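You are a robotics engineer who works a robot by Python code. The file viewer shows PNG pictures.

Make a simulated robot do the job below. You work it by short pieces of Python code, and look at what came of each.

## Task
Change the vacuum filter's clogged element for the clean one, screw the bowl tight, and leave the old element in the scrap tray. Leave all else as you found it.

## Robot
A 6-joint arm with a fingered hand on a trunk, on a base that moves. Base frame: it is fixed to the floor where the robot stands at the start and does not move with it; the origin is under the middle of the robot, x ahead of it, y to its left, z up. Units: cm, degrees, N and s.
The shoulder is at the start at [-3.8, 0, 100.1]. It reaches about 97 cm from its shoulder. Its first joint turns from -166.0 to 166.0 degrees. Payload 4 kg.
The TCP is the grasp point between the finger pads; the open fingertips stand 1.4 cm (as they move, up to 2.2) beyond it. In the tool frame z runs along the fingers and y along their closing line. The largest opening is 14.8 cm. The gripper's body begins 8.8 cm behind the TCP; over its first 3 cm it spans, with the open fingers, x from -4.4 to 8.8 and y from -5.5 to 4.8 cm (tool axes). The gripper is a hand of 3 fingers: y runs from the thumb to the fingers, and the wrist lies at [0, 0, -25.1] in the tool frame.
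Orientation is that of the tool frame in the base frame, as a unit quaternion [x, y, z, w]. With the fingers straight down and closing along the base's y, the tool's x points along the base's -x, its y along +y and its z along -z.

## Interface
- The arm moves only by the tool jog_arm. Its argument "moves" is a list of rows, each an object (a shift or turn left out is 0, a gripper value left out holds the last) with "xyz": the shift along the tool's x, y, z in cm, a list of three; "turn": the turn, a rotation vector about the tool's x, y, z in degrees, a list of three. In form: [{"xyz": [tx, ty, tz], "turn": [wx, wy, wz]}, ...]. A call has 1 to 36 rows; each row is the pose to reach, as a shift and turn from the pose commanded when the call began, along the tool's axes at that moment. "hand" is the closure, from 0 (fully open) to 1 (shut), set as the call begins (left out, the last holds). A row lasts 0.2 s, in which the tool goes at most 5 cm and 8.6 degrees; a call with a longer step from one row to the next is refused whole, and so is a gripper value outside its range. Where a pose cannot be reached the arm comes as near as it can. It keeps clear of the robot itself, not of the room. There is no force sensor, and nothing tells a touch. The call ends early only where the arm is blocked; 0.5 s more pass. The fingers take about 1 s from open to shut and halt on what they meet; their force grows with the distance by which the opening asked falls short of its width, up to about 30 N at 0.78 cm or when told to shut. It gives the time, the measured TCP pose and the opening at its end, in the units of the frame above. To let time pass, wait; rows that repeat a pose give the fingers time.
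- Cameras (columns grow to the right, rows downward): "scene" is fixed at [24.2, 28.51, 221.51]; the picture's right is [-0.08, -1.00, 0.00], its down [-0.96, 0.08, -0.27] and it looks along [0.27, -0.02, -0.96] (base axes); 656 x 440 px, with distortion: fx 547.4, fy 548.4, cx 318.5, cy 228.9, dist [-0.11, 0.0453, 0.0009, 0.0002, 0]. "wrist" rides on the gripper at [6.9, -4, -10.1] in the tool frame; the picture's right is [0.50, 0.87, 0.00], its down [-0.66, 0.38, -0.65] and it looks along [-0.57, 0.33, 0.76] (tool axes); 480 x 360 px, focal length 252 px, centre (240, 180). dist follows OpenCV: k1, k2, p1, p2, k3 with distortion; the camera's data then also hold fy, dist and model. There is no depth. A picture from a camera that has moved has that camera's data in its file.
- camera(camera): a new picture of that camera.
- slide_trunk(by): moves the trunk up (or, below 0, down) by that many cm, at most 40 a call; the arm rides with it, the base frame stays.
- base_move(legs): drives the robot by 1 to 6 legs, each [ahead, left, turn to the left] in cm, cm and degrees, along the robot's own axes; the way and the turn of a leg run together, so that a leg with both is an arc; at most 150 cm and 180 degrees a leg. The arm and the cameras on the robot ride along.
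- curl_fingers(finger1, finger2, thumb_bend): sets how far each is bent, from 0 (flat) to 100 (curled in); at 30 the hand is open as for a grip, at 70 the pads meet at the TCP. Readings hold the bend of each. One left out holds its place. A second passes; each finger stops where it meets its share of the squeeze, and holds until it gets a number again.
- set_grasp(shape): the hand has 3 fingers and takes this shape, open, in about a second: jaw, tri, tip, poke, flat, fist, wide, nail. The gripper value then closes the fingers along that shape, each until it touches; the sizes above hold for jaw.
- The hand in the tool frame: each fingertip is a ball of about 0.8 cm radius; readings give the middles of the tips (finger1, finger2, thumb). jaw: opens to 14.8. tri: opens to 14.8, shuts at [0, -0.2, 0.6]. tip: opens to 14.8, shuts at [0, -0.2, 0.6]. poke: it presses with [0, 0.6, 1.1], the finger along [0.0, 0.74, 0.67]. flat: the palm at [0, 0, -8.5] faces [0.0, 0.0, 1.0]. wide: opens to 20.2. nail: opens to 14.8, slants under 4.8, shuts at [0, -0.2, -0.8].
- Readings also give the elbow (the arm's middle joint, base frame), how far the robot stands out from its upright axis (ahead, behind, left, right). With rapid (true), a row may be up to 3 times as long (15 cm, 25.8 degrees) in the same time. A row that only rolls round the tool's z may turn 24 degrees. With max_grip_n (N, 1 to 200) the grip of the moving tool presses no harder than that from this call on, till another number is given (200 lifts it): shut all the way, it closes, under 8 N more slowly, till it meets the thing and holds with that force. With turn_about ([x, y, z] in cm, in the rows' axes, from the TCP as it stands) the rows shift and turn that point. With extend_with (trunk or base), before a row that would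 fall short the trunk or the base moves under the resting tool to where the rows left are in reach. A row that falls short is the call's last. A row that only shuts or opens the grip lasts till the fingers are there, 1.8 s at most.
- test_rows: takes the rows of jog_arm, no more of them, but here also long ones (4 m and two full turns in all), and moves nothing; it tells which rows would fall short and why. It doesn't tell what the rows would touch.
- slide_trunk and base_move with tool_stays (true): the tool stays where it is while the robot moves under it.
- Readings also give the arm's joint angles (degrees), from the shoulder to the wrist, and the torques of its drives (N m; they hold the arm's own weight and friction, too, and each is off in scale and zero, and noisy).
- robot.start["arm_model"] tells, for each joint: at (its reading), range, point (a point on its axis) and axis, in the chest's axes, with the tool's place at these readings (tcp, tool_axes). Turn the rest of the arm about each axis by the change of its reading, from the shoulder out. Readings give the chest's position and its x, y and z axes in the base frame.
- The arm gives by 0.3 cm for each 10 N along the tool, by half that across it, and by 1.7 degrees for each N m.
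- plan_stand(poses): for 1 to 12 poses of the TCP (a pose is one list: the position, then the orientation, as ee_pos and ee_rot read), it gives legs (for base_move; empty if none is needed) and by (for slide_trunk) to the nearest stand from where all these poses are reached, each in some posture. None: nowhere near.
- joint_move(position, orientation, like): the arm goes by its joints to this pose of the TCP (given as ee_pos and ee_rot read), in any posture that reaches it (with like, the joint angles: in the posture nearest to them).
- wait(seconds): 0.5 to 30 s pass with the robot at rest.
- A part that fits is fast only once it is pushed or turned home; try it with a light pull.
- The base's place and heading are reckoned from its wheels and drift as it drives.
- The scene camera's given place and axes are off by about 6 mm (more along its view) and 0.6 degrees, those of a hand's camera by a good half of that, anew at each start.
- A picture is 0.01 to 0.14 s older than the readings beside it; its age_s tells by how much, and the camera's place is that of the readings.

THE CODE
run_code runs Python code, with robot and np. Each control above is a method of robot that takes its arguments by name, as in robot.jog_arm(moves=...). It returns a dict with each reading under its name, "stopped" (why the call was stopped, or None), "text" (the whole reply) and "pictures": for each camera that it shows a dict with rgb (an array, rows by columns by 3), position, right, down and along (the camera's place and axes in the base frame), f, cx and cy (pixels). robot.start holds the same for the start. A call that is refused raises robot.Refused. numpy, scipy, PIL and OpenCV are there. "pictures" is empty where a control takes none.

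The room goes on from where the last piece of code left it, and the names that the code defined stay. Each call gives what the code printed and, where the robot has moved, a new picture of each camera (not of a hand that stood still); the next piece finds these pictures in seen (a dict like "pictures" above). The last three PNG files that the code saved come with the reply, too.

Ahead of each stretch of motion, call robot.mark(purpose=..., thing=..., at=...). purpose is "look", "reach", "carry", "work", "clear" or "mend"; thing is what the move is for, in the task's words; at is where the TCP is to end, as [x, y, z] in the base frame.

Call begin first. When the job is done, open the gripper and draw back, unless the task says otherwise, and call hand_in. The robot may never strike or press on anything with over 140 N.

Request:
begin()

```text
The code runs in /workdir/runs/start0.
clock: 0.0
ee_pos: [42.2, -2.56, 112.82]
ee_rot: [-0.001, 1.0, -0.001, 0.0]
grip_width: 14.79
shape: jaw
bend: [30.0, 30.0, 30.0]
fingertips: [[7.06, 4.12, 0.61], [-7.21, 4.09, 0.64], [-0.01, -8.23, 0.63]]
joint angles: [3.9, 0.4, 0.0, 81.5, 0.8, 86.8, -93.9]
joint torques: [0.32, -14.4, -0.28, -7.35, 0.0, 0.05, 0.02]
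elbow: [7.66, -0.28, 136.23]
trunk travel left (down, up): [-15.0, 16.7]
robot x, y, heading: [0.03, -0.05, 0.1]
stands out: [50.4, 31.6, 37.7, 26.0]
chest position: [-6.73, 0.08, 100.65]
chest axes: [[0.9806, 0.0, -0.196], [0.0, 1.0, 0.0], [0.196, 0.0, 0.9806]]
at 0 s; pictures: scene, wrist
```

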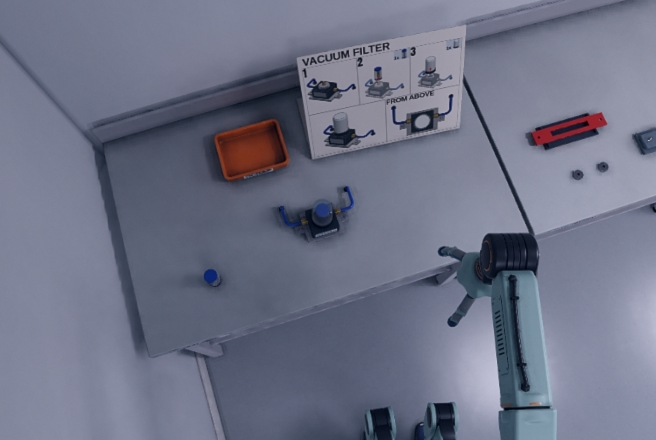

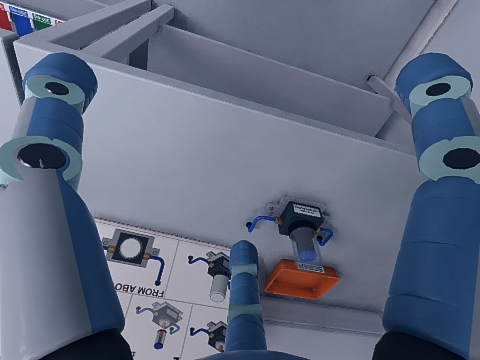

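```python
import numpy as np, cv2
from PIL import Image
st=robot.start
print({k:v for k,v in st.items() if k not in('pictures','text')})
for n,p in st['pictures'].items():
    print(n,{k:v for k,v in p.items() if k!='rgb'})
def crop(p,box,s,name):
    im=Image.fromarray(p['rgb'] if isinstance(p,dict) else p).crop(box)
    im=im.resize((im.width*s,im.height*s),Image.BICUBIC); im.save(name)
S=st['pictures']['scene'];W=st['pictures']['wrist']
crop(S,(285,15,480,170),6,'a.png')
crop(S,(190,110,380,300),6,'b.png')
crop(W,(90,180,360,360),4,'c.png')
```

```text
{'stopped': None, 'clock': 0.0, 'ee_pos': [42.2, -2.56, 112.82], 'ee_rot': [-0.001, 1.0, -0.001, 0.0], 'grip_width': 14.79, 'shape': 'jaw', 'bend': [30.0, 30.0, 30.0], 'fingertips': [[7.06, 4.12, 0.61], [-7.21, 4.09, 0.64], [-0.01, -8.23, 0.63]], 'joint angles': [3.9, 0.4, 0.0, 81.5, 0.8, 86.8, -93.9], 'joint torques': [0.32, -14.4, -0.28, -7.35, 0.0, 0.05, 0.02], 'elbow': [7.66, -0.28, 136.23], 'trunk travel left (down, up)': [-15.0, 16.7], 'robot x, y, heading': [0.03, -0.05, 0.1], 'stands out': [50.4, 31.6, 37.7, 26.0], 'chest position': [-6.73, 0.08, 100.65], 'chest axes': [[0.9806, 0.0, -0.196], [0.0, 1.0, 0.0], [0.196, 0.0, 0.9806]], 'arm_model': {'at': [3.94, 0.36, 0.0, 81.5, 0.77, 86.85, -93.91], 'range': [[-164.0, 164.0], [-84.0, 118.0], [0.0, 0.0], [2.0, 147.0], [-164.0, 164.0], [-115.0, 115.0], [-172.0, 172.0]], 'point': [[3.0, 0.0, -16.75], [3.0, 0.0, 0.0], [3.07, 0.0, 11.23], [7.03, -0.28, 37.42], [17.41, -0.99, 42.75], [40.62, -2.59, 46.07], [41.99, -2.59, 39.21]], 'axis': [[0.0, 0.0, -1.0], [0.0687, 0.9976, 0.0], [0.0, 0.0, 0.0], [0.0687, 0.9976, 0.0], [0.9876, -0.0681, 0.1416], [0.0668, 0.9977, 0.0134], [0.1963, 0.0, -0.9805]], 'slides': [False, False, False, False, False, False, False], 'tcp': [45.54,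 -2.59, 21.49], 'tool_axes': [[-0.9805, 0.0, -0.1963], [0.0, 1.0, 0.0], [0.1963, 0.0, -0.9805]]}}
scene {'position': array([ 24.2 ,  28.51, 221.51]), 'right': array([-0.0783, -0.9969,  0.    ]), 'down': array([-0.9593,  0.0753, -0.2722]), 'along': array([ 0.2713, -0.0213, -0.9622]), 'f': 547.4, 'cx': 318.5, 'cy': 228.9, 'fy': 548.4, 'dist': array([-0.11  ,  0.0453,  0.0009,  0.0002,  0.    ]), 'model': 'radial', 'age_s': 0.129}
wrist {'position': array([ 35.25,  -6.52, 122.84]), 'right': array([-0.5011,  0.8654, -0.0012]), 'down': array([0.6546, 0.3798, 0.6536]), 'along': array([ 0.5661,  0.3268, -0.7568]), 'f': 252.2, 'cx': 240.0, 'cy': 180.0, 'age_s': 0.126}
at 0 s; pictures: a.png, b.png, c.png
```

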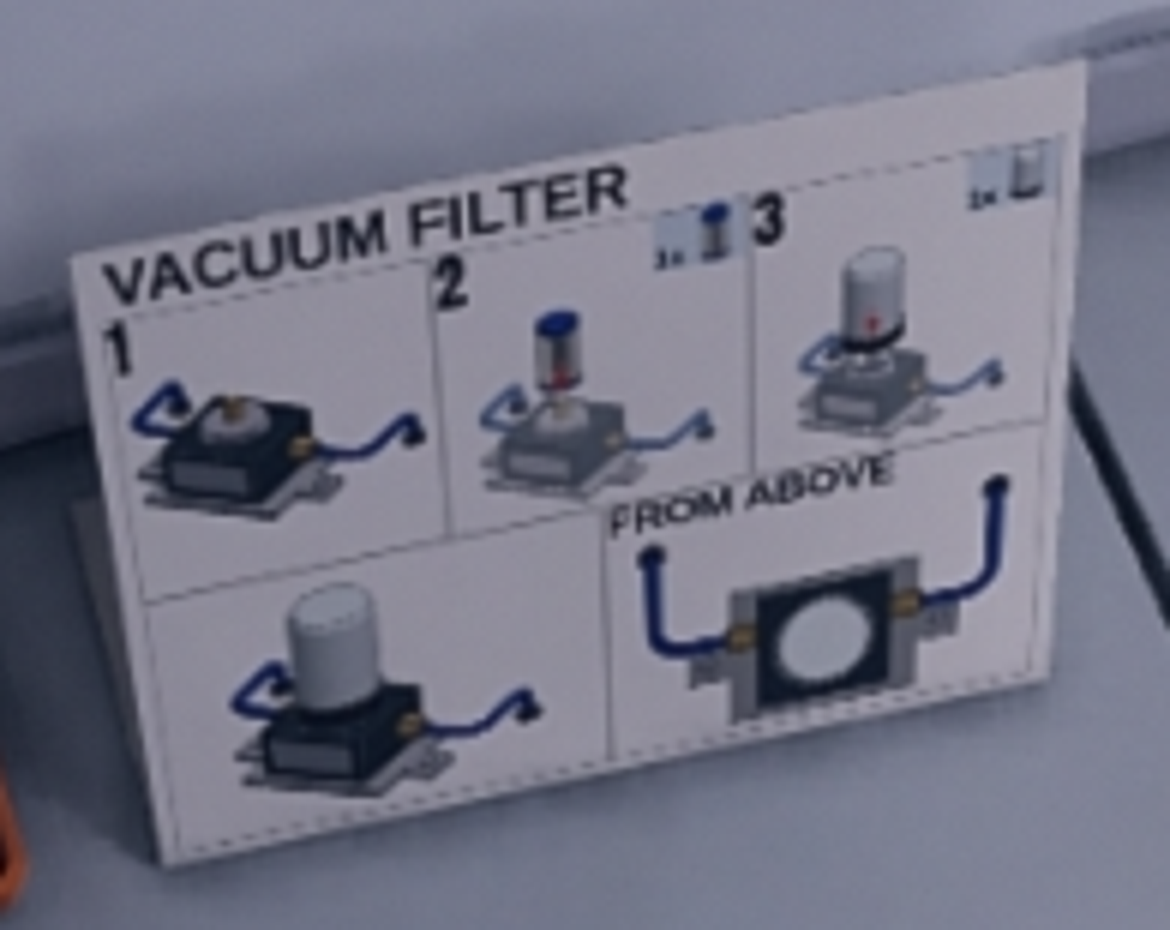

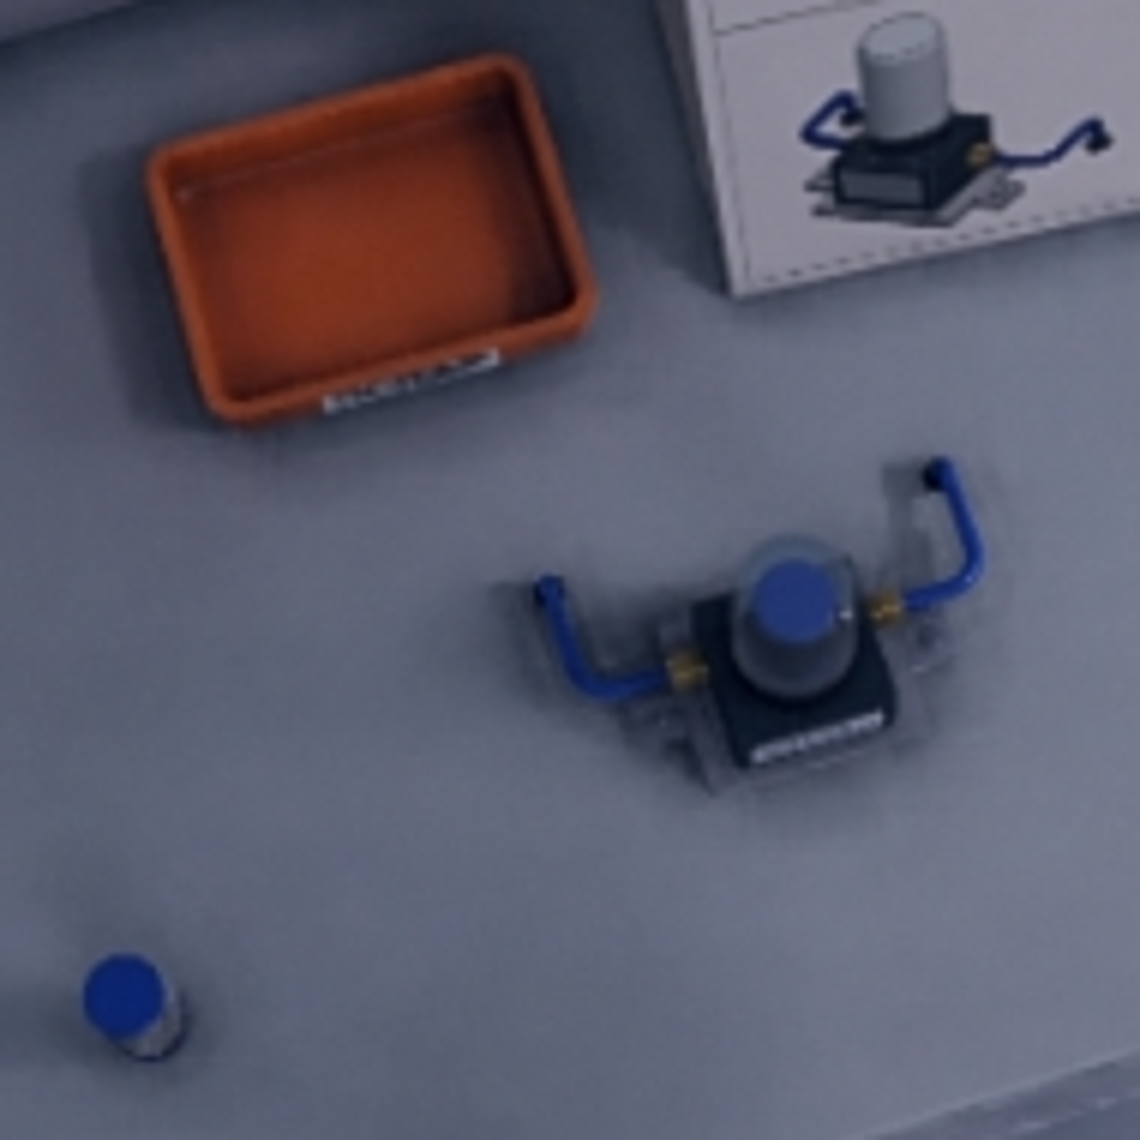

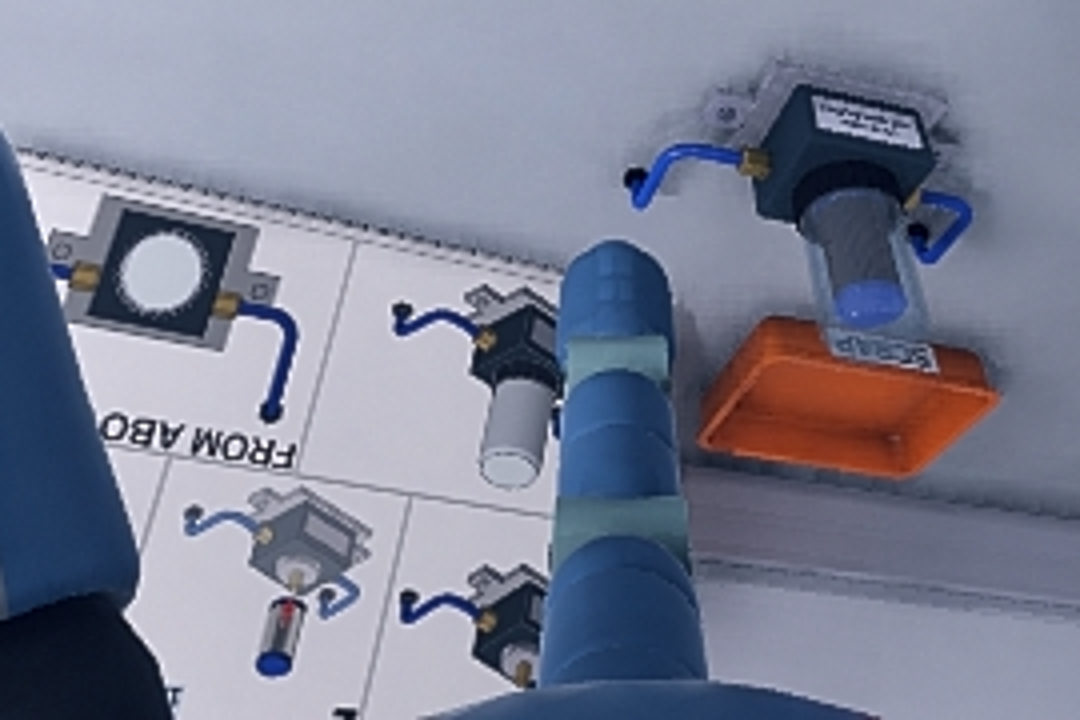

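```python
from scipy.spatial.transform import Rotation as Rot
def ray(p,u,v):
    if 'dist' in p:
        K=np.array([[p['f'],0,p['cx']],[0,p['fy'],p['cy']],[0,0,1]])
        x,y=cv2.undistortPoints(np.array([[[u,v]]],float),K,np.array(p['dist']))[0,0]
    else:
        x,y=(u-p['cx'])/p['f'],(v-p['cy'])/p['f']
    d=x*np.array(p['right'])+y*np.array(p['down'])+np.array(p['along'])
    return np.array(p['position'],float),d/np.linalg.norm(d)
def onz(p,u,v,z):
    o,d=ray(p,u,v); return o+d*(z-o[2])/d[2]
def proj(p,X):
    X=np.atleast_2d(X)-p['position']
    c=np.stack([X@p['right'],X@p['down'],X@p['along']],1)
    if 'dist' in p:
        K=np.array([[p['f'],0,p['cx']],[0,p['fy'],p['cy']],[0,0,1]])
        return cv2.projectPoints(c,np.zeros(3),np.zeros(3),K,np.array(p['dist']))[0][:,0]
    return np.stack([p['cx']+p['f']*c[:,0]/c[:,2],p['cy']+p['f']*c[:,1]/c[:,2]],1)
def tri(*obs):
    A=np.zeros((3,3));b=np.zeros(3);rs=[]
    for p,u,v in obs:
        o,d=ray(p,u,v);M=np.eye(3)-np.outer(d,d);A+=M;b+=M@o;rs.append((o,M))
    X=np.linalg.solve(A,b)
    return X.round(2),[round(float(np.linalg.norm(M@(X-o))),2) for o,M in rs]
def avg(cam,n=6):
    ps=[robot.camera(camera=cam)['pictures'][cam] for i in range(n)]
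    p=dict(ps[-1]);p['rgb']=np.mean([q['rgb'].astype(float) for q in ps],0).round().astype(np.uint8);return p
S0=avg('scene');W0=avg('wrist')
def sb(x,y): return (S0,190+x/6-.5,110+y/6-.5)
def wc(x,y): return (W0,90+x/4-.5,180+y/4-.5)
print('el top',tri(sb(795,600),wc(870,303)))
print('hose R foot',tri(sb(936,476),wc(635,181)))
print('hose L foot',tri(sb(548,592),wc(918,235)))
print('brass R',tri(sb(885,607),wc(755,162)))
print('label',tri(sb(818,737),wc(867,122)))
print('tray corner FR',tri(sb(590,325),wc(765,322)))
print('tray corner BR',tri(sb(520,58),wc(700,440)))
print('tray corner BL',tri(sb(150,160),wc(915,476)))
print('tray corner FL',tri(sb(222,420),wc(997,395)))
print('screw R',tri(sb(930,635),wc(726,112)))
crop(S0,(270,175,370,255),11,'a.png')
crop(W0,(235,185,355,290),9,'b.png')
crop(S0,(190,255,235,300),16,'c.png')
```

```text
el top (array([64.18, 24.48, 96.85]), [0.11, 0.11])
hose R foot (array([72.71, 17.48, 86.58]), [0.21, 0.21])
hose L foot (array([68.79, 34.75, 86.37]), [0.16, 0.16])
brass R (array([66.09, 20.47, 88.84]), [0.06, 0.06])
label (array([60.82, 23.7 , 88.64]), [0.21, 0.21])
tray corner FR (array([80.85, 32.2 , 86.6 ]), [0.06, 0.06])
tray corner BR (array([92.76, 34.61, 89.01]), [0.16, 0.16])
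tray corner BL (array([89.02, 51.21, 89.25]), [0.14, 0.14])
tray corner FL (array([76.92, 48.18, 89.06]), [0.28, 0.28])
screw R (array([65.4 , 18.49, 86.78]), [0.14, 0.14])
at 0 s; pictures: a.png, b.png, c.png
```

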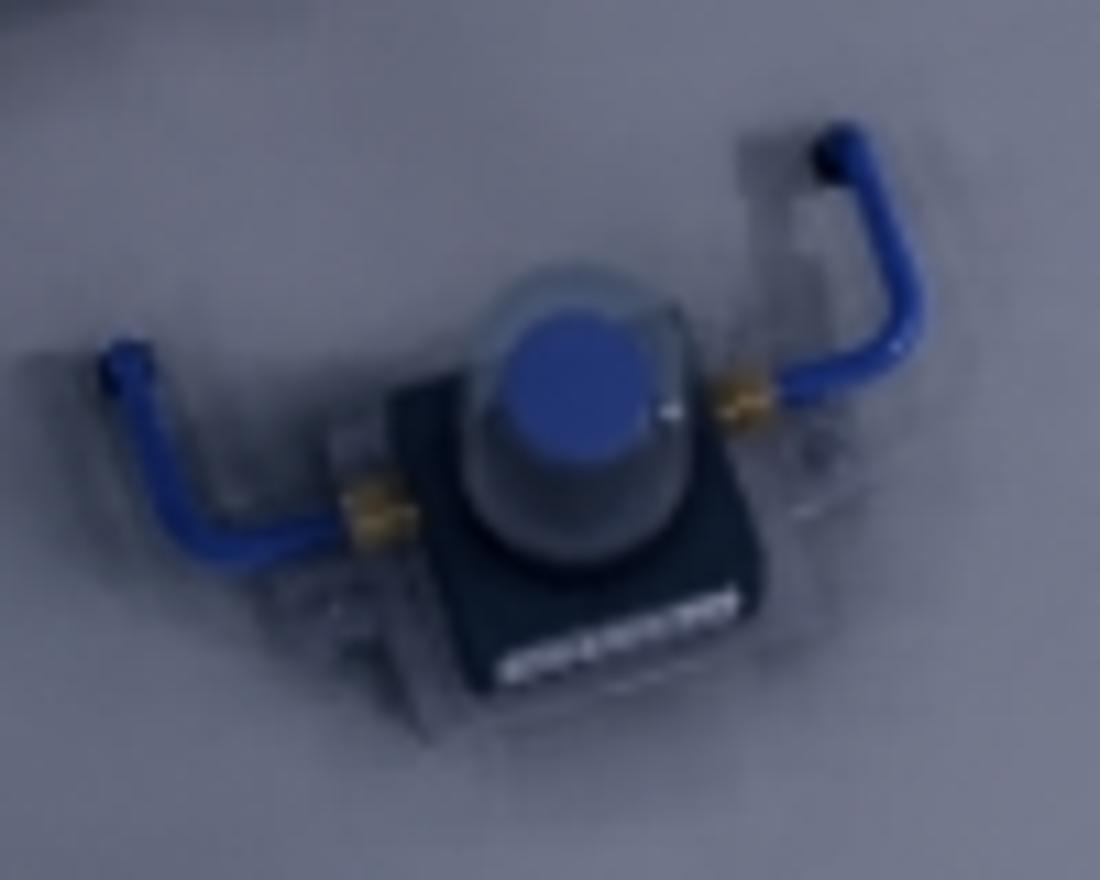

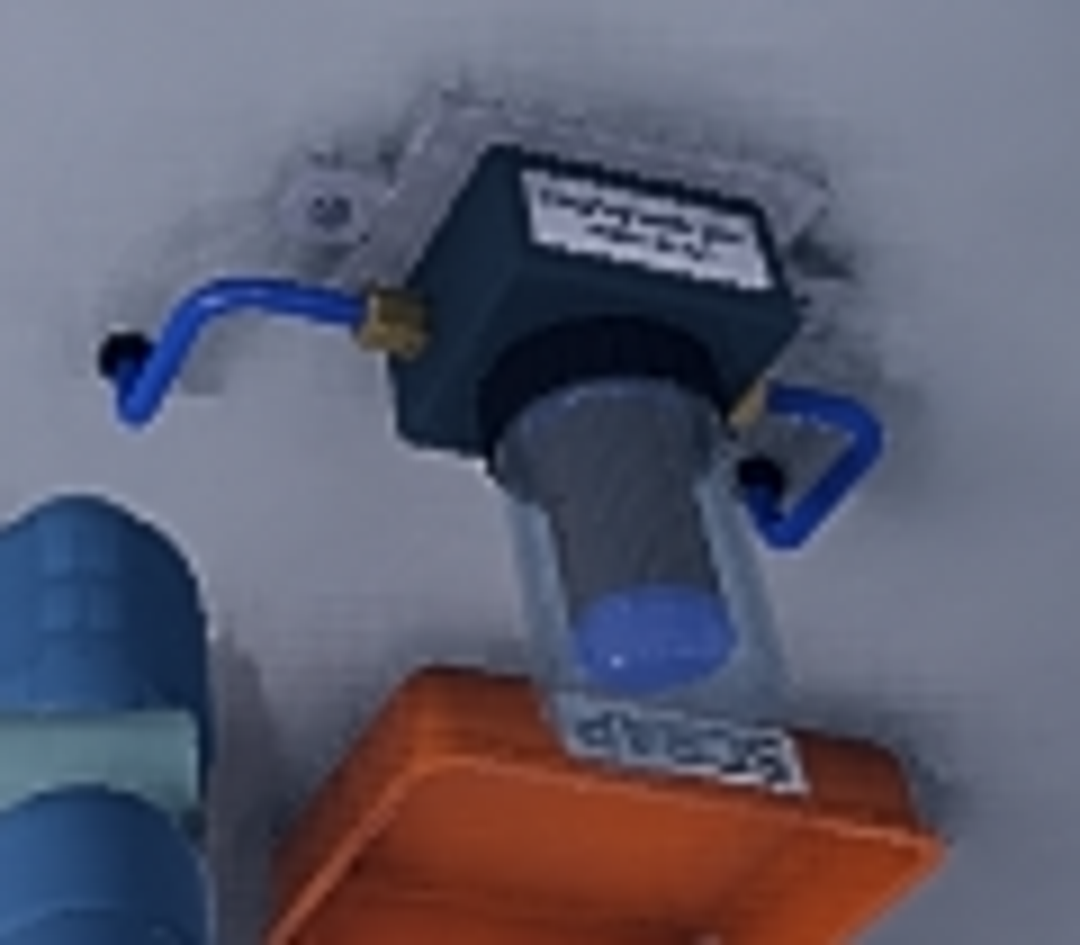

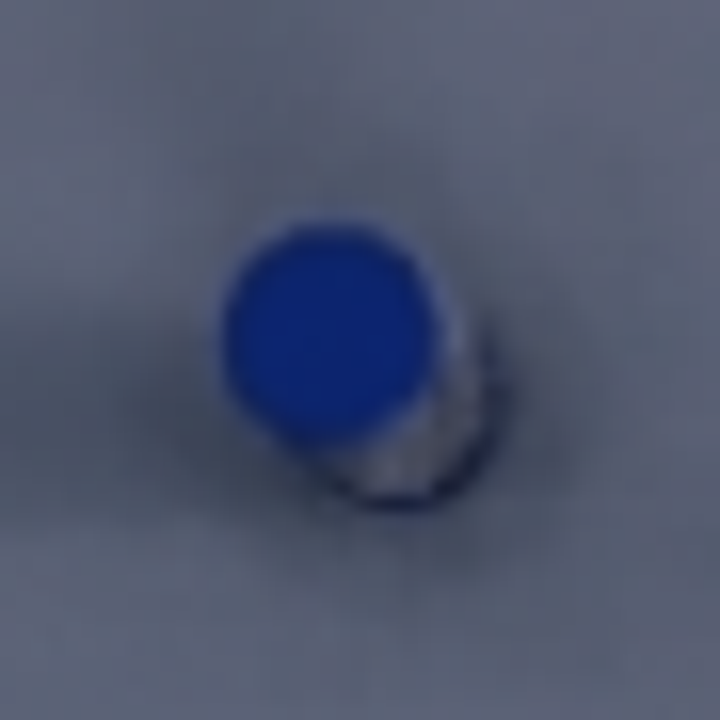

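```python
for uv in [(150,357),(340,298),(440,267),(535,236),(104,146),(312,160),(460,128)]:
    print(uv,onz(S0,*uv,86).round(1))
print('sign top', [onz(S0,297,57,z).round(1) for z in (100,105,110,115)])
for h in (5,5.5,6,6.5,7):
    t=onz(S0,190+330/16-.5,255+333/16-.5,86+h); print(h,t.round(2),(proj(S0,[t[0],t[1],86])[0]+.5-[190,255])*16)
q=[0,1,0,0]
P=[[64.2,24.5,96]+q,[64.2,24.5,112]+q,[85,41.5,92]+q,[85,41.5,104]+q,[55,51,90]+q,[55,51,105]+q]
r=robot.plan_stand(poses=P);print(r)
Image.fromarray(S0['rgb']).resize((1312,880),Image.BICUBIC).save('a.png')
Image.fromarray(W0['rgb']).resize((1440,1080),Image.BICUBIC).save('b.png')
```

```text
(150, 357) [33.2 69.2 86. ]
(340, 298) [44.2 21.6 86. ]
(440, 267) [50.  -4.4 86. ]
(535, 236) [ 56.1 -30.6  86. ]
(104, 146) [90.6 82.3 86. ]
(312, 160) [81.6 25.7 86. ]
(460, 128) [ 88.  -15.5  86. ]
sign top [array([104.5,  27.7, 100. ]), array([101.2,  27.8, 105. ]), array([ 97.9,  27.8, 110. ]), array([ 94.6,  27.8, 115. ])]
5 [51.4  52.81 91.  ] [390.37062174 394.11141436]
5.5 [51.29 52.72 91.5 ] [396.43586435 400.19176455]
6 [51.19 52.62 92.  ] [402.50397506 406.27449164]
6.5 [51.08 52.53 92.5 ] [408.5749522  412.35959321]
7 [50.98 52.44 93.  ] [414.64879409 418.44706685]
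{'stopped': None, 'text': 'legs: [[37.5, 15.0, 0.0]]\nby: 10.0', 'legs': [[37.5, 15.0, 0.0]], 'by': 10.0, 'pictures': {}}
at 0 s; pictures: scene, wrist, a.png, b.png
```

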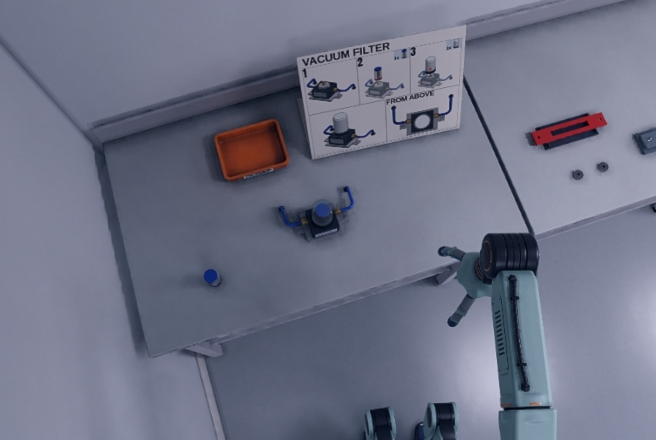

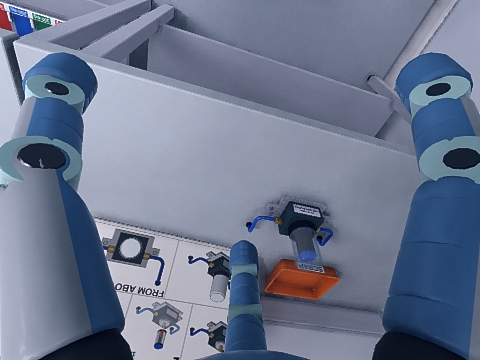

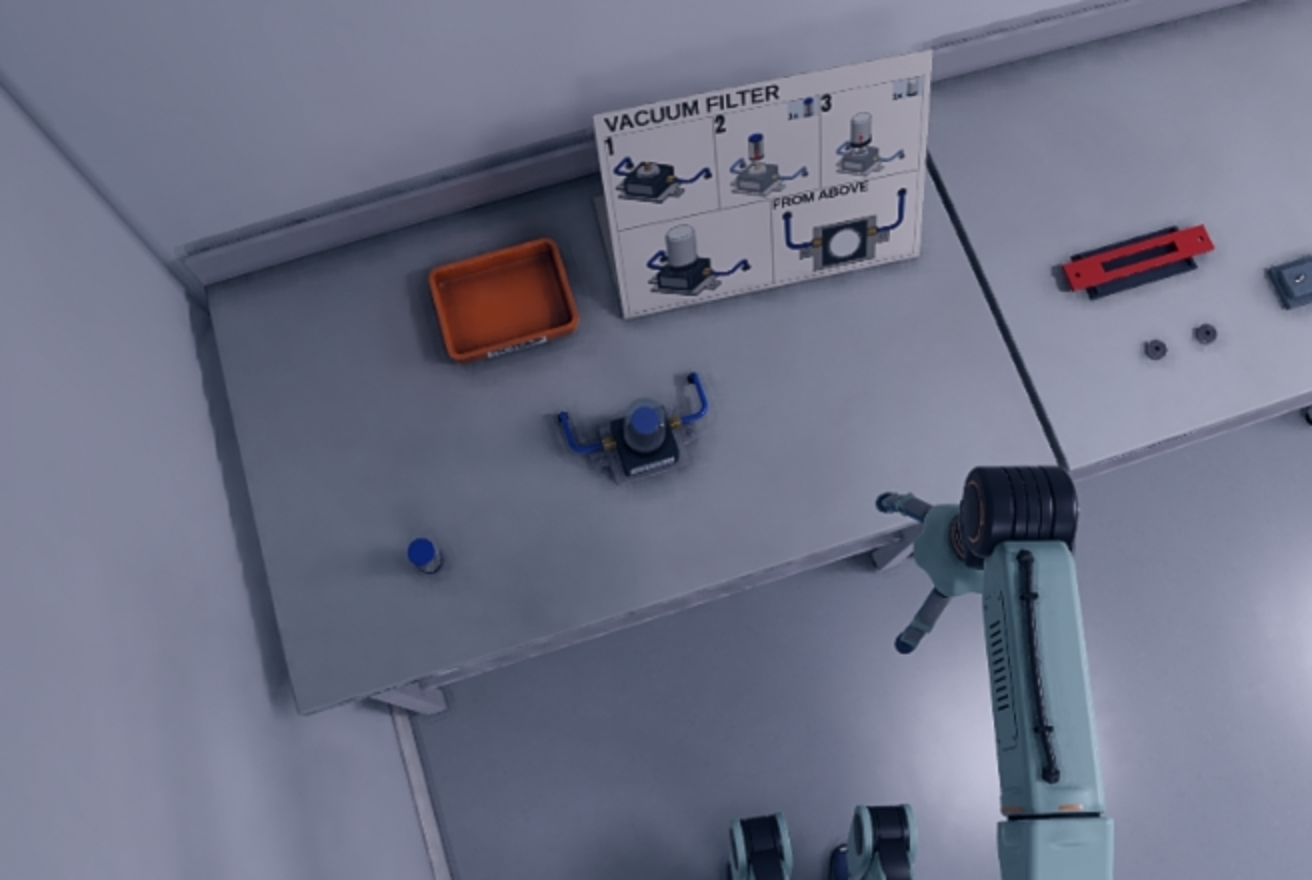

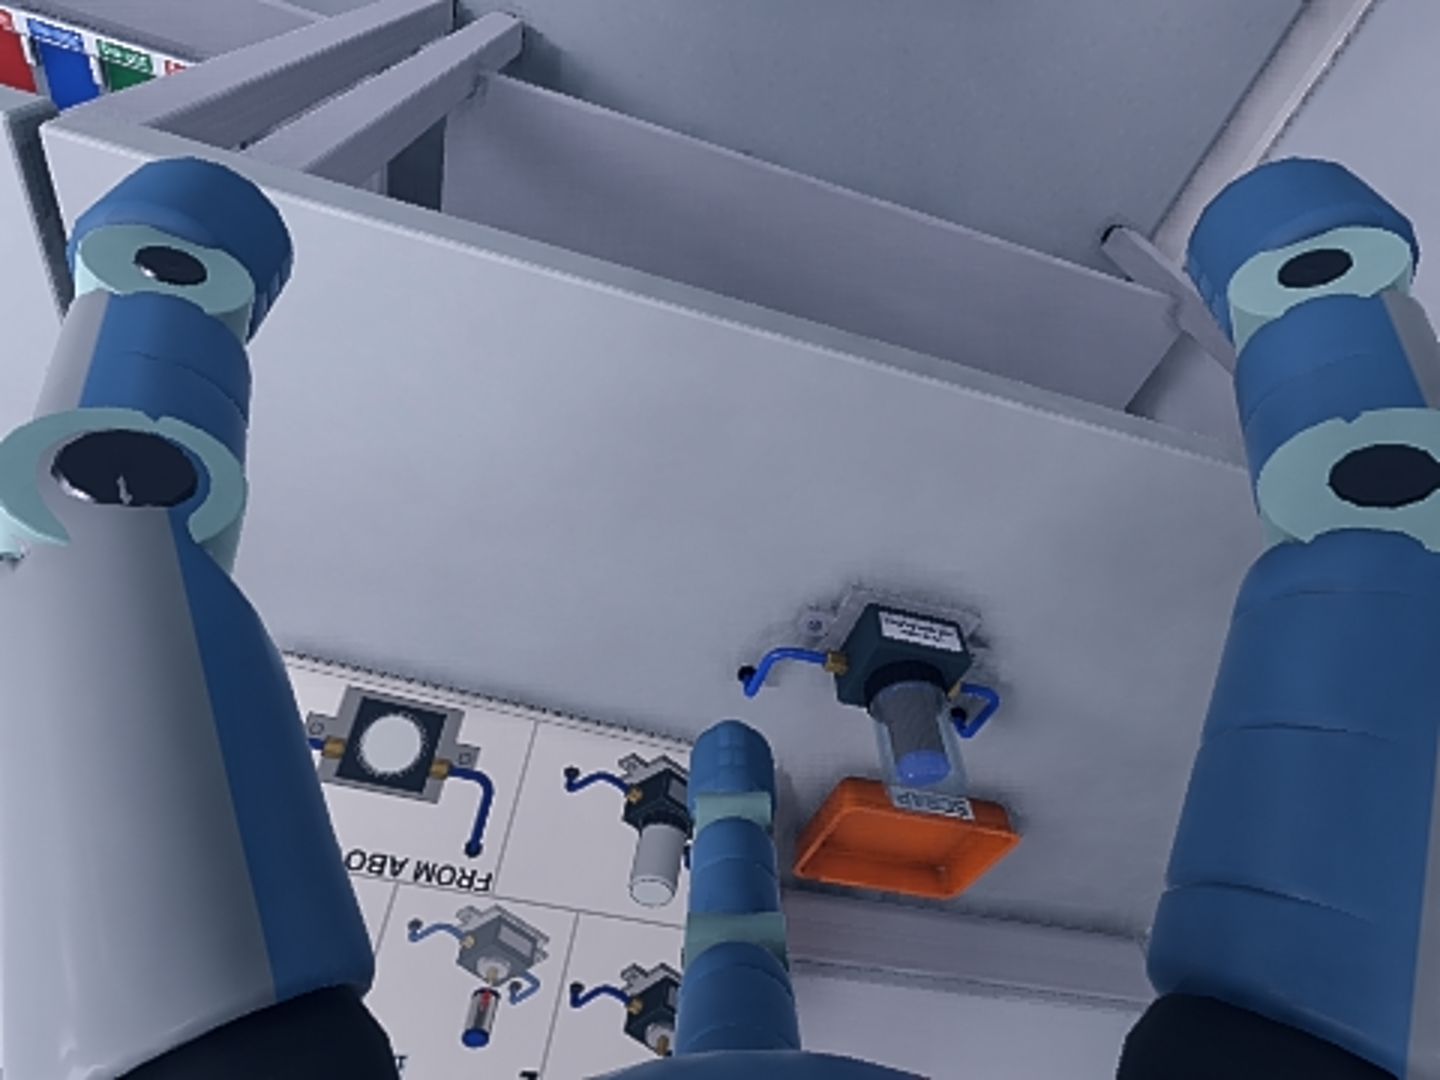

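```python
def Rdown(yaw):  # fingers down; yaw (deg, CCW from above) from the reference [0,1,0,0]
    return Rot.from_euler('z',yaw,degrees=True)*Rot.from_quat([0,1,0,0])
def rel(p0,R0,p,R):
    return {'xyz':[float(x) for x in R0.inv().apply(np.array(p)-p0)],'turn':[float(x) for x in (R0.inv()*R).as_rotvec(degrees=True)]}
p0=np.array(st['ee_pos']);R0=Rot.from_quat(st['ee_rot'])
for P in [(43.1,-2.6,95),(43.1,-2.6,110),(63,8,100),(63,8,90.5),(65.5,8,100),(65.5,8,90.5),(67.2,9,90.5),(36.8,27.7,90)]:
    print(P,robot.test_rows(moves=[rel(p0,R0,P,Rdown(0))])['text'])
for uv in [(380,408),(441,403),(420,424)]:
    print(uv,[onz(S0,*uv,z).round(1) for z in (10,30,50,80)])
crop(S0,(345,380,575,440),5,'a.png')
```

```text
(43.1, -2.6, 95) every row is in reach
fingertips at the last pose, as now bent (base frame): [[36.0, 1.5, 94.4], [50.2, 1.5, 94.4], [43.0, -10.8, 94.4]]
(43.1, -2.6, 110) every row is in reach
fingertips at the last pose, as now bent (base frame): [[36.0, 1.5, 109.4], [50.2, 1.5, 109.4], [43.0, -10.8, 109.4]]
(63, 8, 100) every row is in reach
fingertips at the last pose, as now bent (base frame): [[55.9, 12.1, 99.4], [70.1, 12.0, 99.4], [63.0, -0.3, 99.4]]
(63, 8, 90.5) every row is in reach
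fingertips at the last pose, as now bent (base frame): [[55.9, 12.1, 89.9], [70.1, 12.1, 89.9], [63.0, -0.2, 89.9]]
(65.5, 8, 100) would fall short: row 1 (row 1: the arm is stretched; short by 2.5 cm and 0.0 degrees; the last pose is in reach with the trunk moved by 5.0 cm; with extend_with the robot looks for a place from which the rows are in reach)
fingertips at the last pose, as now bent (base frame): [[58.4, 12.1, 99.4], [72.6, 12.0, 99.4], [65.5, -0.3, 99.4]]
(65.5, 8, 90.5) every row is in reach
fingertips at the last pose, as now bent (base frame): [[58.4, 12.1, 89.9], [72.6, 12.1, 89.9], [65.5, -0.2, 89.9]]
(67.2, 9, 90.5) would fall short: row 1 (row 1: the arm is stretched; short by 1.2 cm and 0.0 degrees; the last pose is in reach with the trunk moved by 5.0 cm; with extend_with the robot looks for a place from which the rows are in reach)
fingertips at the last pose, as now bent (base frame): [[60.1, 13.1, 89.9], [74.3, 13.0, 89.9], [67.2, 0.8, 89.9]]
(36.8, 27.7, 90) every row is in reach
fingertips at the last pose, as now bent (base frame): [[29.7, 31.8, 89.5], [43.9, 31.8, 89.5], [36.8, 19.5, 89.4]]
(380, 408) [array([13.2,  6.4, 10. ]), array([14.3,  8.5, 30. ]), array([15.3, 10.6, 50. ]), array([16.9, 13.7, 80. ])]
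(441, 403) [array([ 13. , -16.5,  10. ]), array([ 14. , -12.3,  30. ]), array([15.1, -8. , 50. ]), array([16.7, -1.6, 80. ])]
(420, 424) [array([ 6.2, -7.8, 10. ]), array([ 7.9, -4.3, 30. ]), array([ 9.6, -0.9, 50. ]), array([12.2,  4.2, 80. ])]
at 0 s; pictures: scene, wrist, a.png
```

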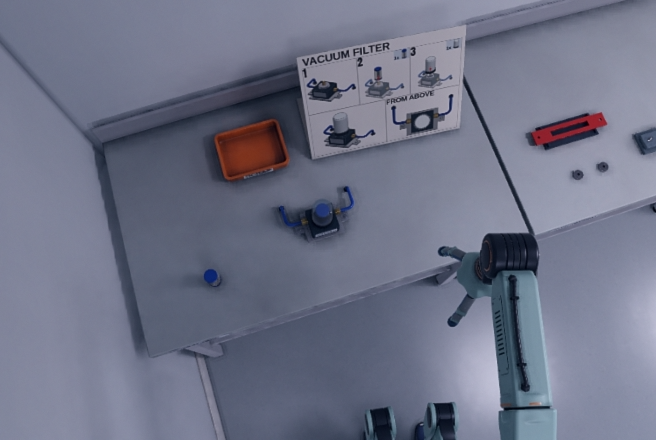

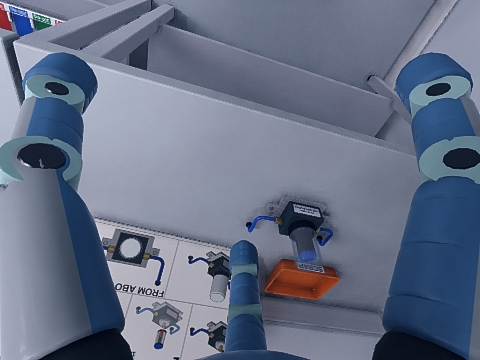

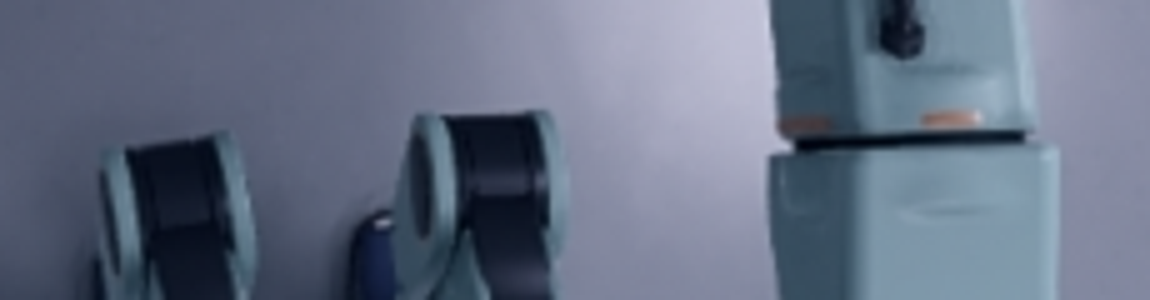

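```python
def show(r):
    for k in ('stopped','clock','ee_pos','ee_rot','grip_width','bend','fingertips','joint angles','joint torques','robot x, y, heading','chest position'):
        print(k,r.get(k))
robot.mark(purpose='reach',thing='filter bowl',at=[64.5,25.5,112.8])
r=robot.base_move(legs=[[24.8,15.9,13.0]])
print(r['text'])
```

```text
clock: 2.3
ee_pos: [64.18, 24.94, 112.79]
ee_rot: [-0.112, 0.994, 0.0, 0.0]
grip_width: 14.79
shape: jaw
bend: [30.0, 30.0, 30.0]
fingertips: [[7.06, 4.12, 0.61], [-7.21, 4.09, 0.64], [-0.01, -8.23, 0.63]]
joint angles: [3.9, 0.4, 0.0, 81.5, 0.8, 86.8, -93.9]
joint torques: [0.34, -14.2, -0.31, -7.46, -0.06, 0.11, 0.03]
elbow: [30.25, 19.59, 135.89]
trunk travel left (down, up): [-15.0, 16.7]
robot x, y, heading: [22.45, 17.87, 12.9]
stands out: [50.5, 31.6, 37.8, 26.0]
chest position: [15.93, 16.51, 100.71]
chest axes: [[0.9557, 0.2194, -0.1963], [-0.2237, 0.9746, -0.0002], [0.1913, 0.0441, 0.9805]]
at 2 s; pictures: scene, wrist
```

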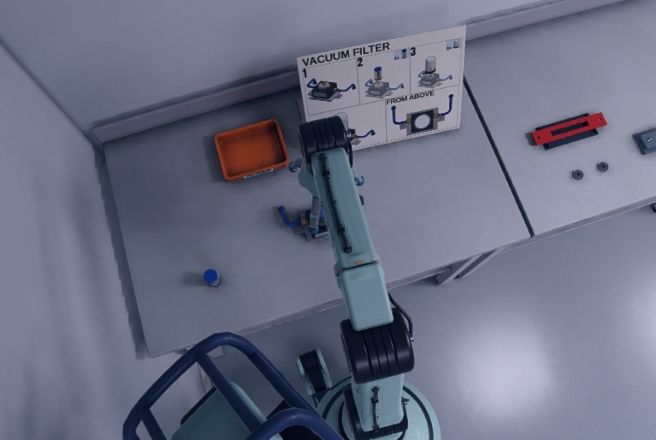

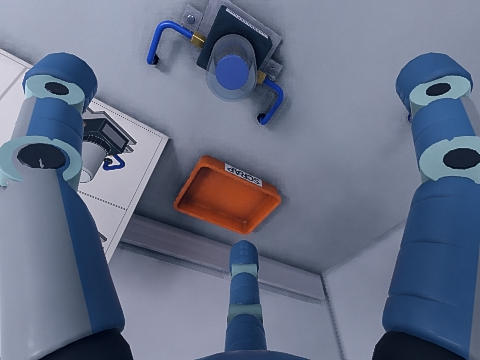

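```python
W1=avg('wrist');S1=avg('scene');r1=r
print({k:v for k,v in W1.items() if k!='rgb'})
crop(W1,(140,0,300,135),7,'a.png')
crop(W1,(165,145,295,245),8,'b.png')
```

```text
{'position': array([ 58.3 ,  19.51, 122.89]), 'right': array([-6.817e-01,  7.317e-01, -6.000e-04]), 'down': array([0.5538, 0.5164, 0.6532]), 'along': array([ 0.4782,  0.445 , -0.7571]), 'f': 252.2, 'cx': 240.0, 'cy': 180.0, 'age_s': 0.116}
at 2 s; pictures: a.png, b.png
```

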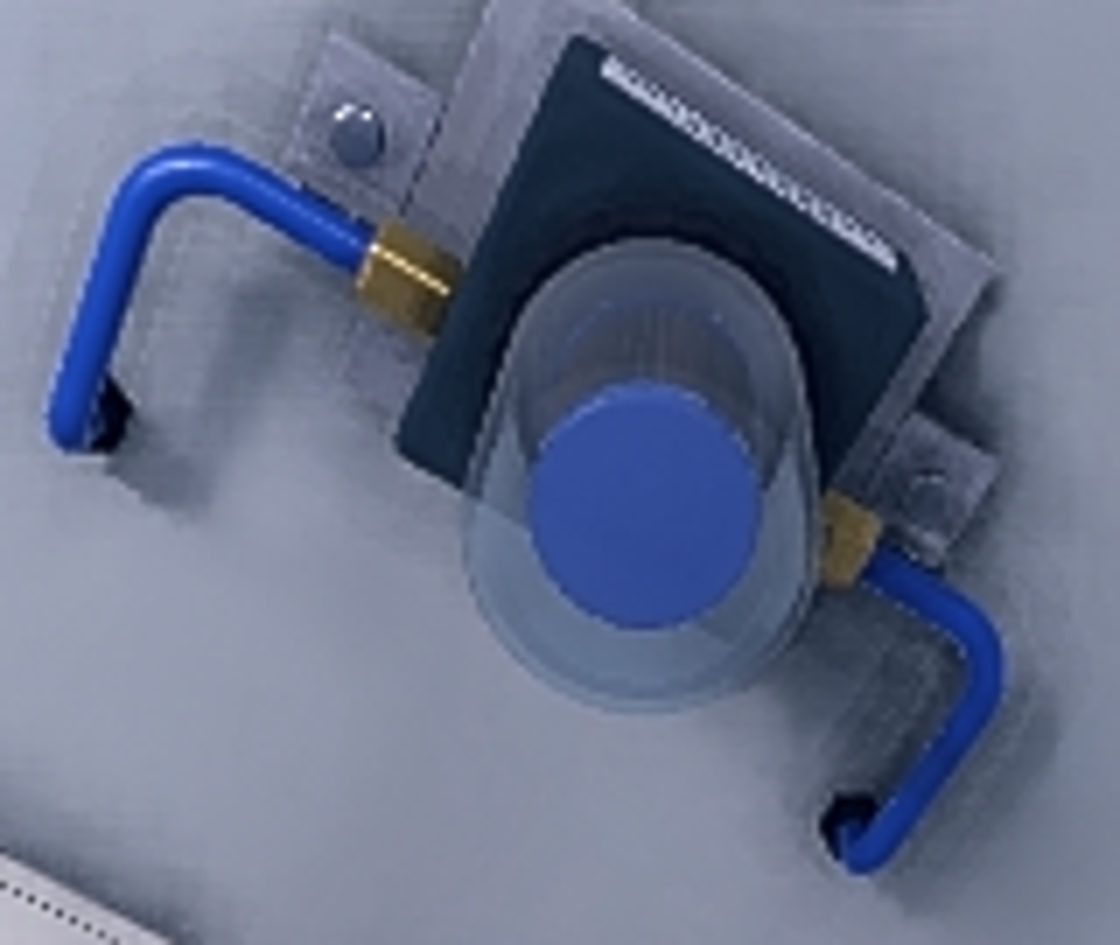

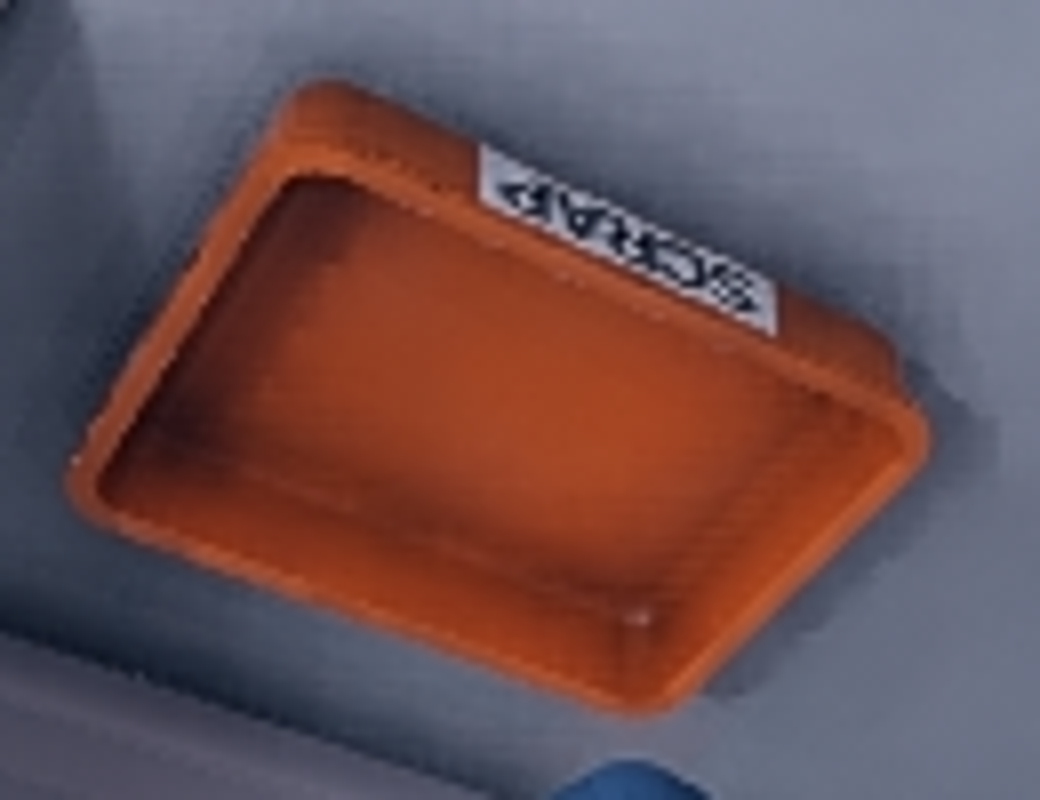

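```python
def w1(x,y): return (W1,140+x/7-.5,y/7-.5)
def w0(x,y): return (W0,235+x/9-.5,185+y/9-.5)
def s0(x,y): return (S0,270+x/11-.5,175+y/11-.5)
print('el top',tri(w1(645,512),w0(657,642)),tri(w1(645,512),w0(657,642),s0(577,383)))
print('screw R',tri(w1(357,135),w0(330,210)))
print('foot R',tri(w1(98,415),w0(125,355)))
print('foot L',tri(w1(852,825),w0(757,478)))
print('head back R top',tri(w1(397,448),w0(400,440)))
print('head front L top',tri(w1(928,315),w0(803,318)))
print('head front R top',tri(w1(572,45),w0(520,270)))
def circ(c,rad,n=72):
    a=np.linspace(0,2*np.pi,n+1);return np.stack([c[0]+rad*np.cos(a),c[1]+rad*np.sin(a),np.full(n+1,c[2])],1)
def overlay(p,box,s,curves,name,gain=1.0):
    im=Image.fromarray(np.clip(p['rgb']*gain,0,255).astype(np.uint8)).crop(box);im=np.array(im.resize((im.width*s,im.height*s),Image.BICUBIC))
    for c in curves:
        uv=(proj(p,c)+.5-np.array(box[:2]))*s
        for q in uv: cv2.circle(im,(int(round(q[0])),int(round(q[1]))),1,(255,255,0),-1)
    Image.fromarray(im).save(name)
from scipy.optimize import least_squares
def fitc(p,pts,z):
    P=np.array([onz(p,u,v,z)[:2] for u,v in pts])
    f=least_squares(lambda x:np.linalg.norm(P-x[:2],axis=1)-x[2],[*P.mean(0),2]);return f.x.round(2),round(float(np.std(f.fun)),3)
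E=[w1(*q)[1:] for q in [(528,510),(763,510),(645,630),(645,395),(562,595),(728,595),(565,425),(725,425)]]
B=[w1(*q)[1:] for q in [(465,550),(820,560),(645,715),(515,665),(770,665),(478,610),(575,700),(715,700)]]
C=[w1(*q)[1:] for q in [(650,237),(560,262),(510,335),(745,270),(797,350)]]
for z in (96,96.5,97): print('E',z,fitc(W1,E,z))
for z in (97.5,98,98.5,99): print('B',z,fitc(W1,B,z))
for z in (90.5,91,91.5,92): print('C',z,fitc(W1,C,z))
```

```text
el top (array([64.83, 24.76, 96.65]), [0.25, 0.25]) (array([64.51, 24.59, 96.83]), [0.45, 0.13, 0.36])
screw R (array([66.18, 18.75, 86.31]), [0.2, 0.2])
foot R (array([73.62, 17.72, 85.8 ]), [0.14, 0.14])
foot L (array([69.54, 34.95, 85.79]), [0.26, 0.26])
head back R top (array([68.73, 22.1 , 90.  ]), [0.19, 0.19])
head front L top (array([60.93, 27.49, 89.67]), [0.24, 0.24])
head front R top (array([62.15, 20.51, 90.42]), [0.13, 0.13])
E 96 (array([65.24, 24.78,  1.7 ]), 0.025)
E 96.5 (array([65.11, 24.68,  1.67]), 0.024)
E 97 (array([64.98, 24.58,  1.64]), 0.024)
B 97.5 (array([65.16, 24.68,  2.53]), 0.028)
B 98 (array([65.02, 24.58,  2.48]), 0.027)
B 98.5 (array([64.89, 24.48,  2.43]), 0.027)
B 99 (array([64.75, 24.38,  2.38]), 0.026)
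C 90.5 (array([65.25, 24.75,  2.62]), 0.024)
C 91 (array([65.14, 24.67,  2.58]), 0.023)
C 91.5 (array([65.03, 24.59,  2.54]), 0.023)
C 92 (array([64.93, 24.51,  2.5 ]), 0.023)
at 2 s; pictures: none, as the robot has not moved
```

```python
class St: pass
cmd=St();cmd.p=np.array(r1['ee_pos'],float);cmd.yaw=12.86;cmd.tilt=np.zeros(3)
def Rfull(yaw,tilt): return Rot.from_rotvec(tilt,degrees=True)*Rdown(yaw)
def prof(n,ramp=1.5):
    t=(np.arange(n)+.5);v=np.minimum(1,np.minimum(t,n-t)/ramp) if ramp>0 else np.ones(n)
    return np.cumsum(v)/v.sum()
def mkrows(seq):
    R0=Rfull(cmd.yaw,cmd.tilt);rows=[]
    for p,yaw,tilt in seq:
        d=rel(cmd.p,R0,p,Rfull(yaw,tilt))
        if np.allclose(tilt,cmd.tilt): d['turn']=[0.,0.,float(-(yaw-cmd.yaw))]
        rows.append(d)
    return rows
def line(p,yaw=None,tilt=None,step=3.0,dang=8.0,ramp=1.5,n=None,start=None):
    p0,y0,t0=start if start else (cmd.p,cmd.yaw,cmd.tilt)
    p0=np.array(p0,float);p=np.array(p,float);yaw=y0 if yaw is None else yaw;tilt=np.array(t0 if tilt is None else tilt,float)
    L=np.linalg.norm(p-p0);A=np.hypot(yaw-y0,np.linalg.norm(tilt-t0))
    if n is None:
        n=1
        while True:
            m=np.diff(np.r_[0,prof(n,ramp)]).max()
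            if m*L<=step and m*A<=dang: break
            n+=1
    return [(p0+(p-p0)*s,y0+(yaw-y0)*s,t0+(tilt-t0)*s) for s in prof(n,ramp)]
log=[]
def myaw(r):
    R=Rot.from_quat(r['ee_rot']);e=(R*Rfull(cmd.yaw,cmd.tilt).inv()).as_rotvec(degrees=True);return e.round(2)
def brief(r):
    print('t',r['clock'],'stop',r['stopped'],'pos',r['ee_pos'],'err',(np.array(r['ee_pos'])-cmd.p).round(2),'roterr',myaw(r),'yaw',round(cmd.yaw,1),'w',r['grip_width'])
    print('   tips',r['fingertips'],'bend',r['bend']);print('   q',r['joint angles'],'tau',r['joint torques'])
def run(seq,test=False,**kw):
    rows=mkrows(seq)
    if test: 
        t=robot.test_rows(moves=rows)['text'];print(len(rows),t);return t
    r=robot.jog_arm(moves=rows,**kw)
    cmd.p,cmd.yaw,cmd.tilt=np.array(seq[-1][0],float),seq[-1][1],np.array(seq[-1][2],float)
    log.append(r);brief(r)
    if r['stopped']: print(r['text'])
    return r
def hold(n=1): return [(cmd.p.copy(),cmd.yaw,cmd.tilt.copy())]*n
AX=np.array([65.07,24.63])
seq=line([*AX,103.5],-167,dang=21)
t=run(seq,test=True)
if 'every row' in t:
    robot.mark(purpose='reach',thing='filter bowl',at=[*AX,96.0])
    r=run(seq,rapid=True,hand=0.3)
    W2=avg('wrist');r2=r
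    crop(W2,(140,30,340,230),5,'a.png')
```

```text
10 every row is in reach
fingertips at the last pose, as now bent (base frame): [[72.9, 22.3, 102.9], [59.1, 19.0, 102.9], [63.2, 32.6, 102.9]]
t 4.7 stop None pos [65.04, 24.7, 103.43] err [-0.03  0.07 -0.07] roterr [-0.27  0.32 -0.03] yaw -167.0 w 10.38
   tips [[5.2, 3.0, 0.59], [-5.19, 3.0, 0.64], [0.04, -6.01, 0.64]] bend [42.0, 42.0, 42.0]
   q [4.3, 2.9, 0.0, 93.6, 0.8, 72.5, 85.7] tau [-0.07, -15.79, -0.18, -7.08, -0.02, -0.06, 0.01]
at 5 s; pictures: scene, wrist, a.png
```

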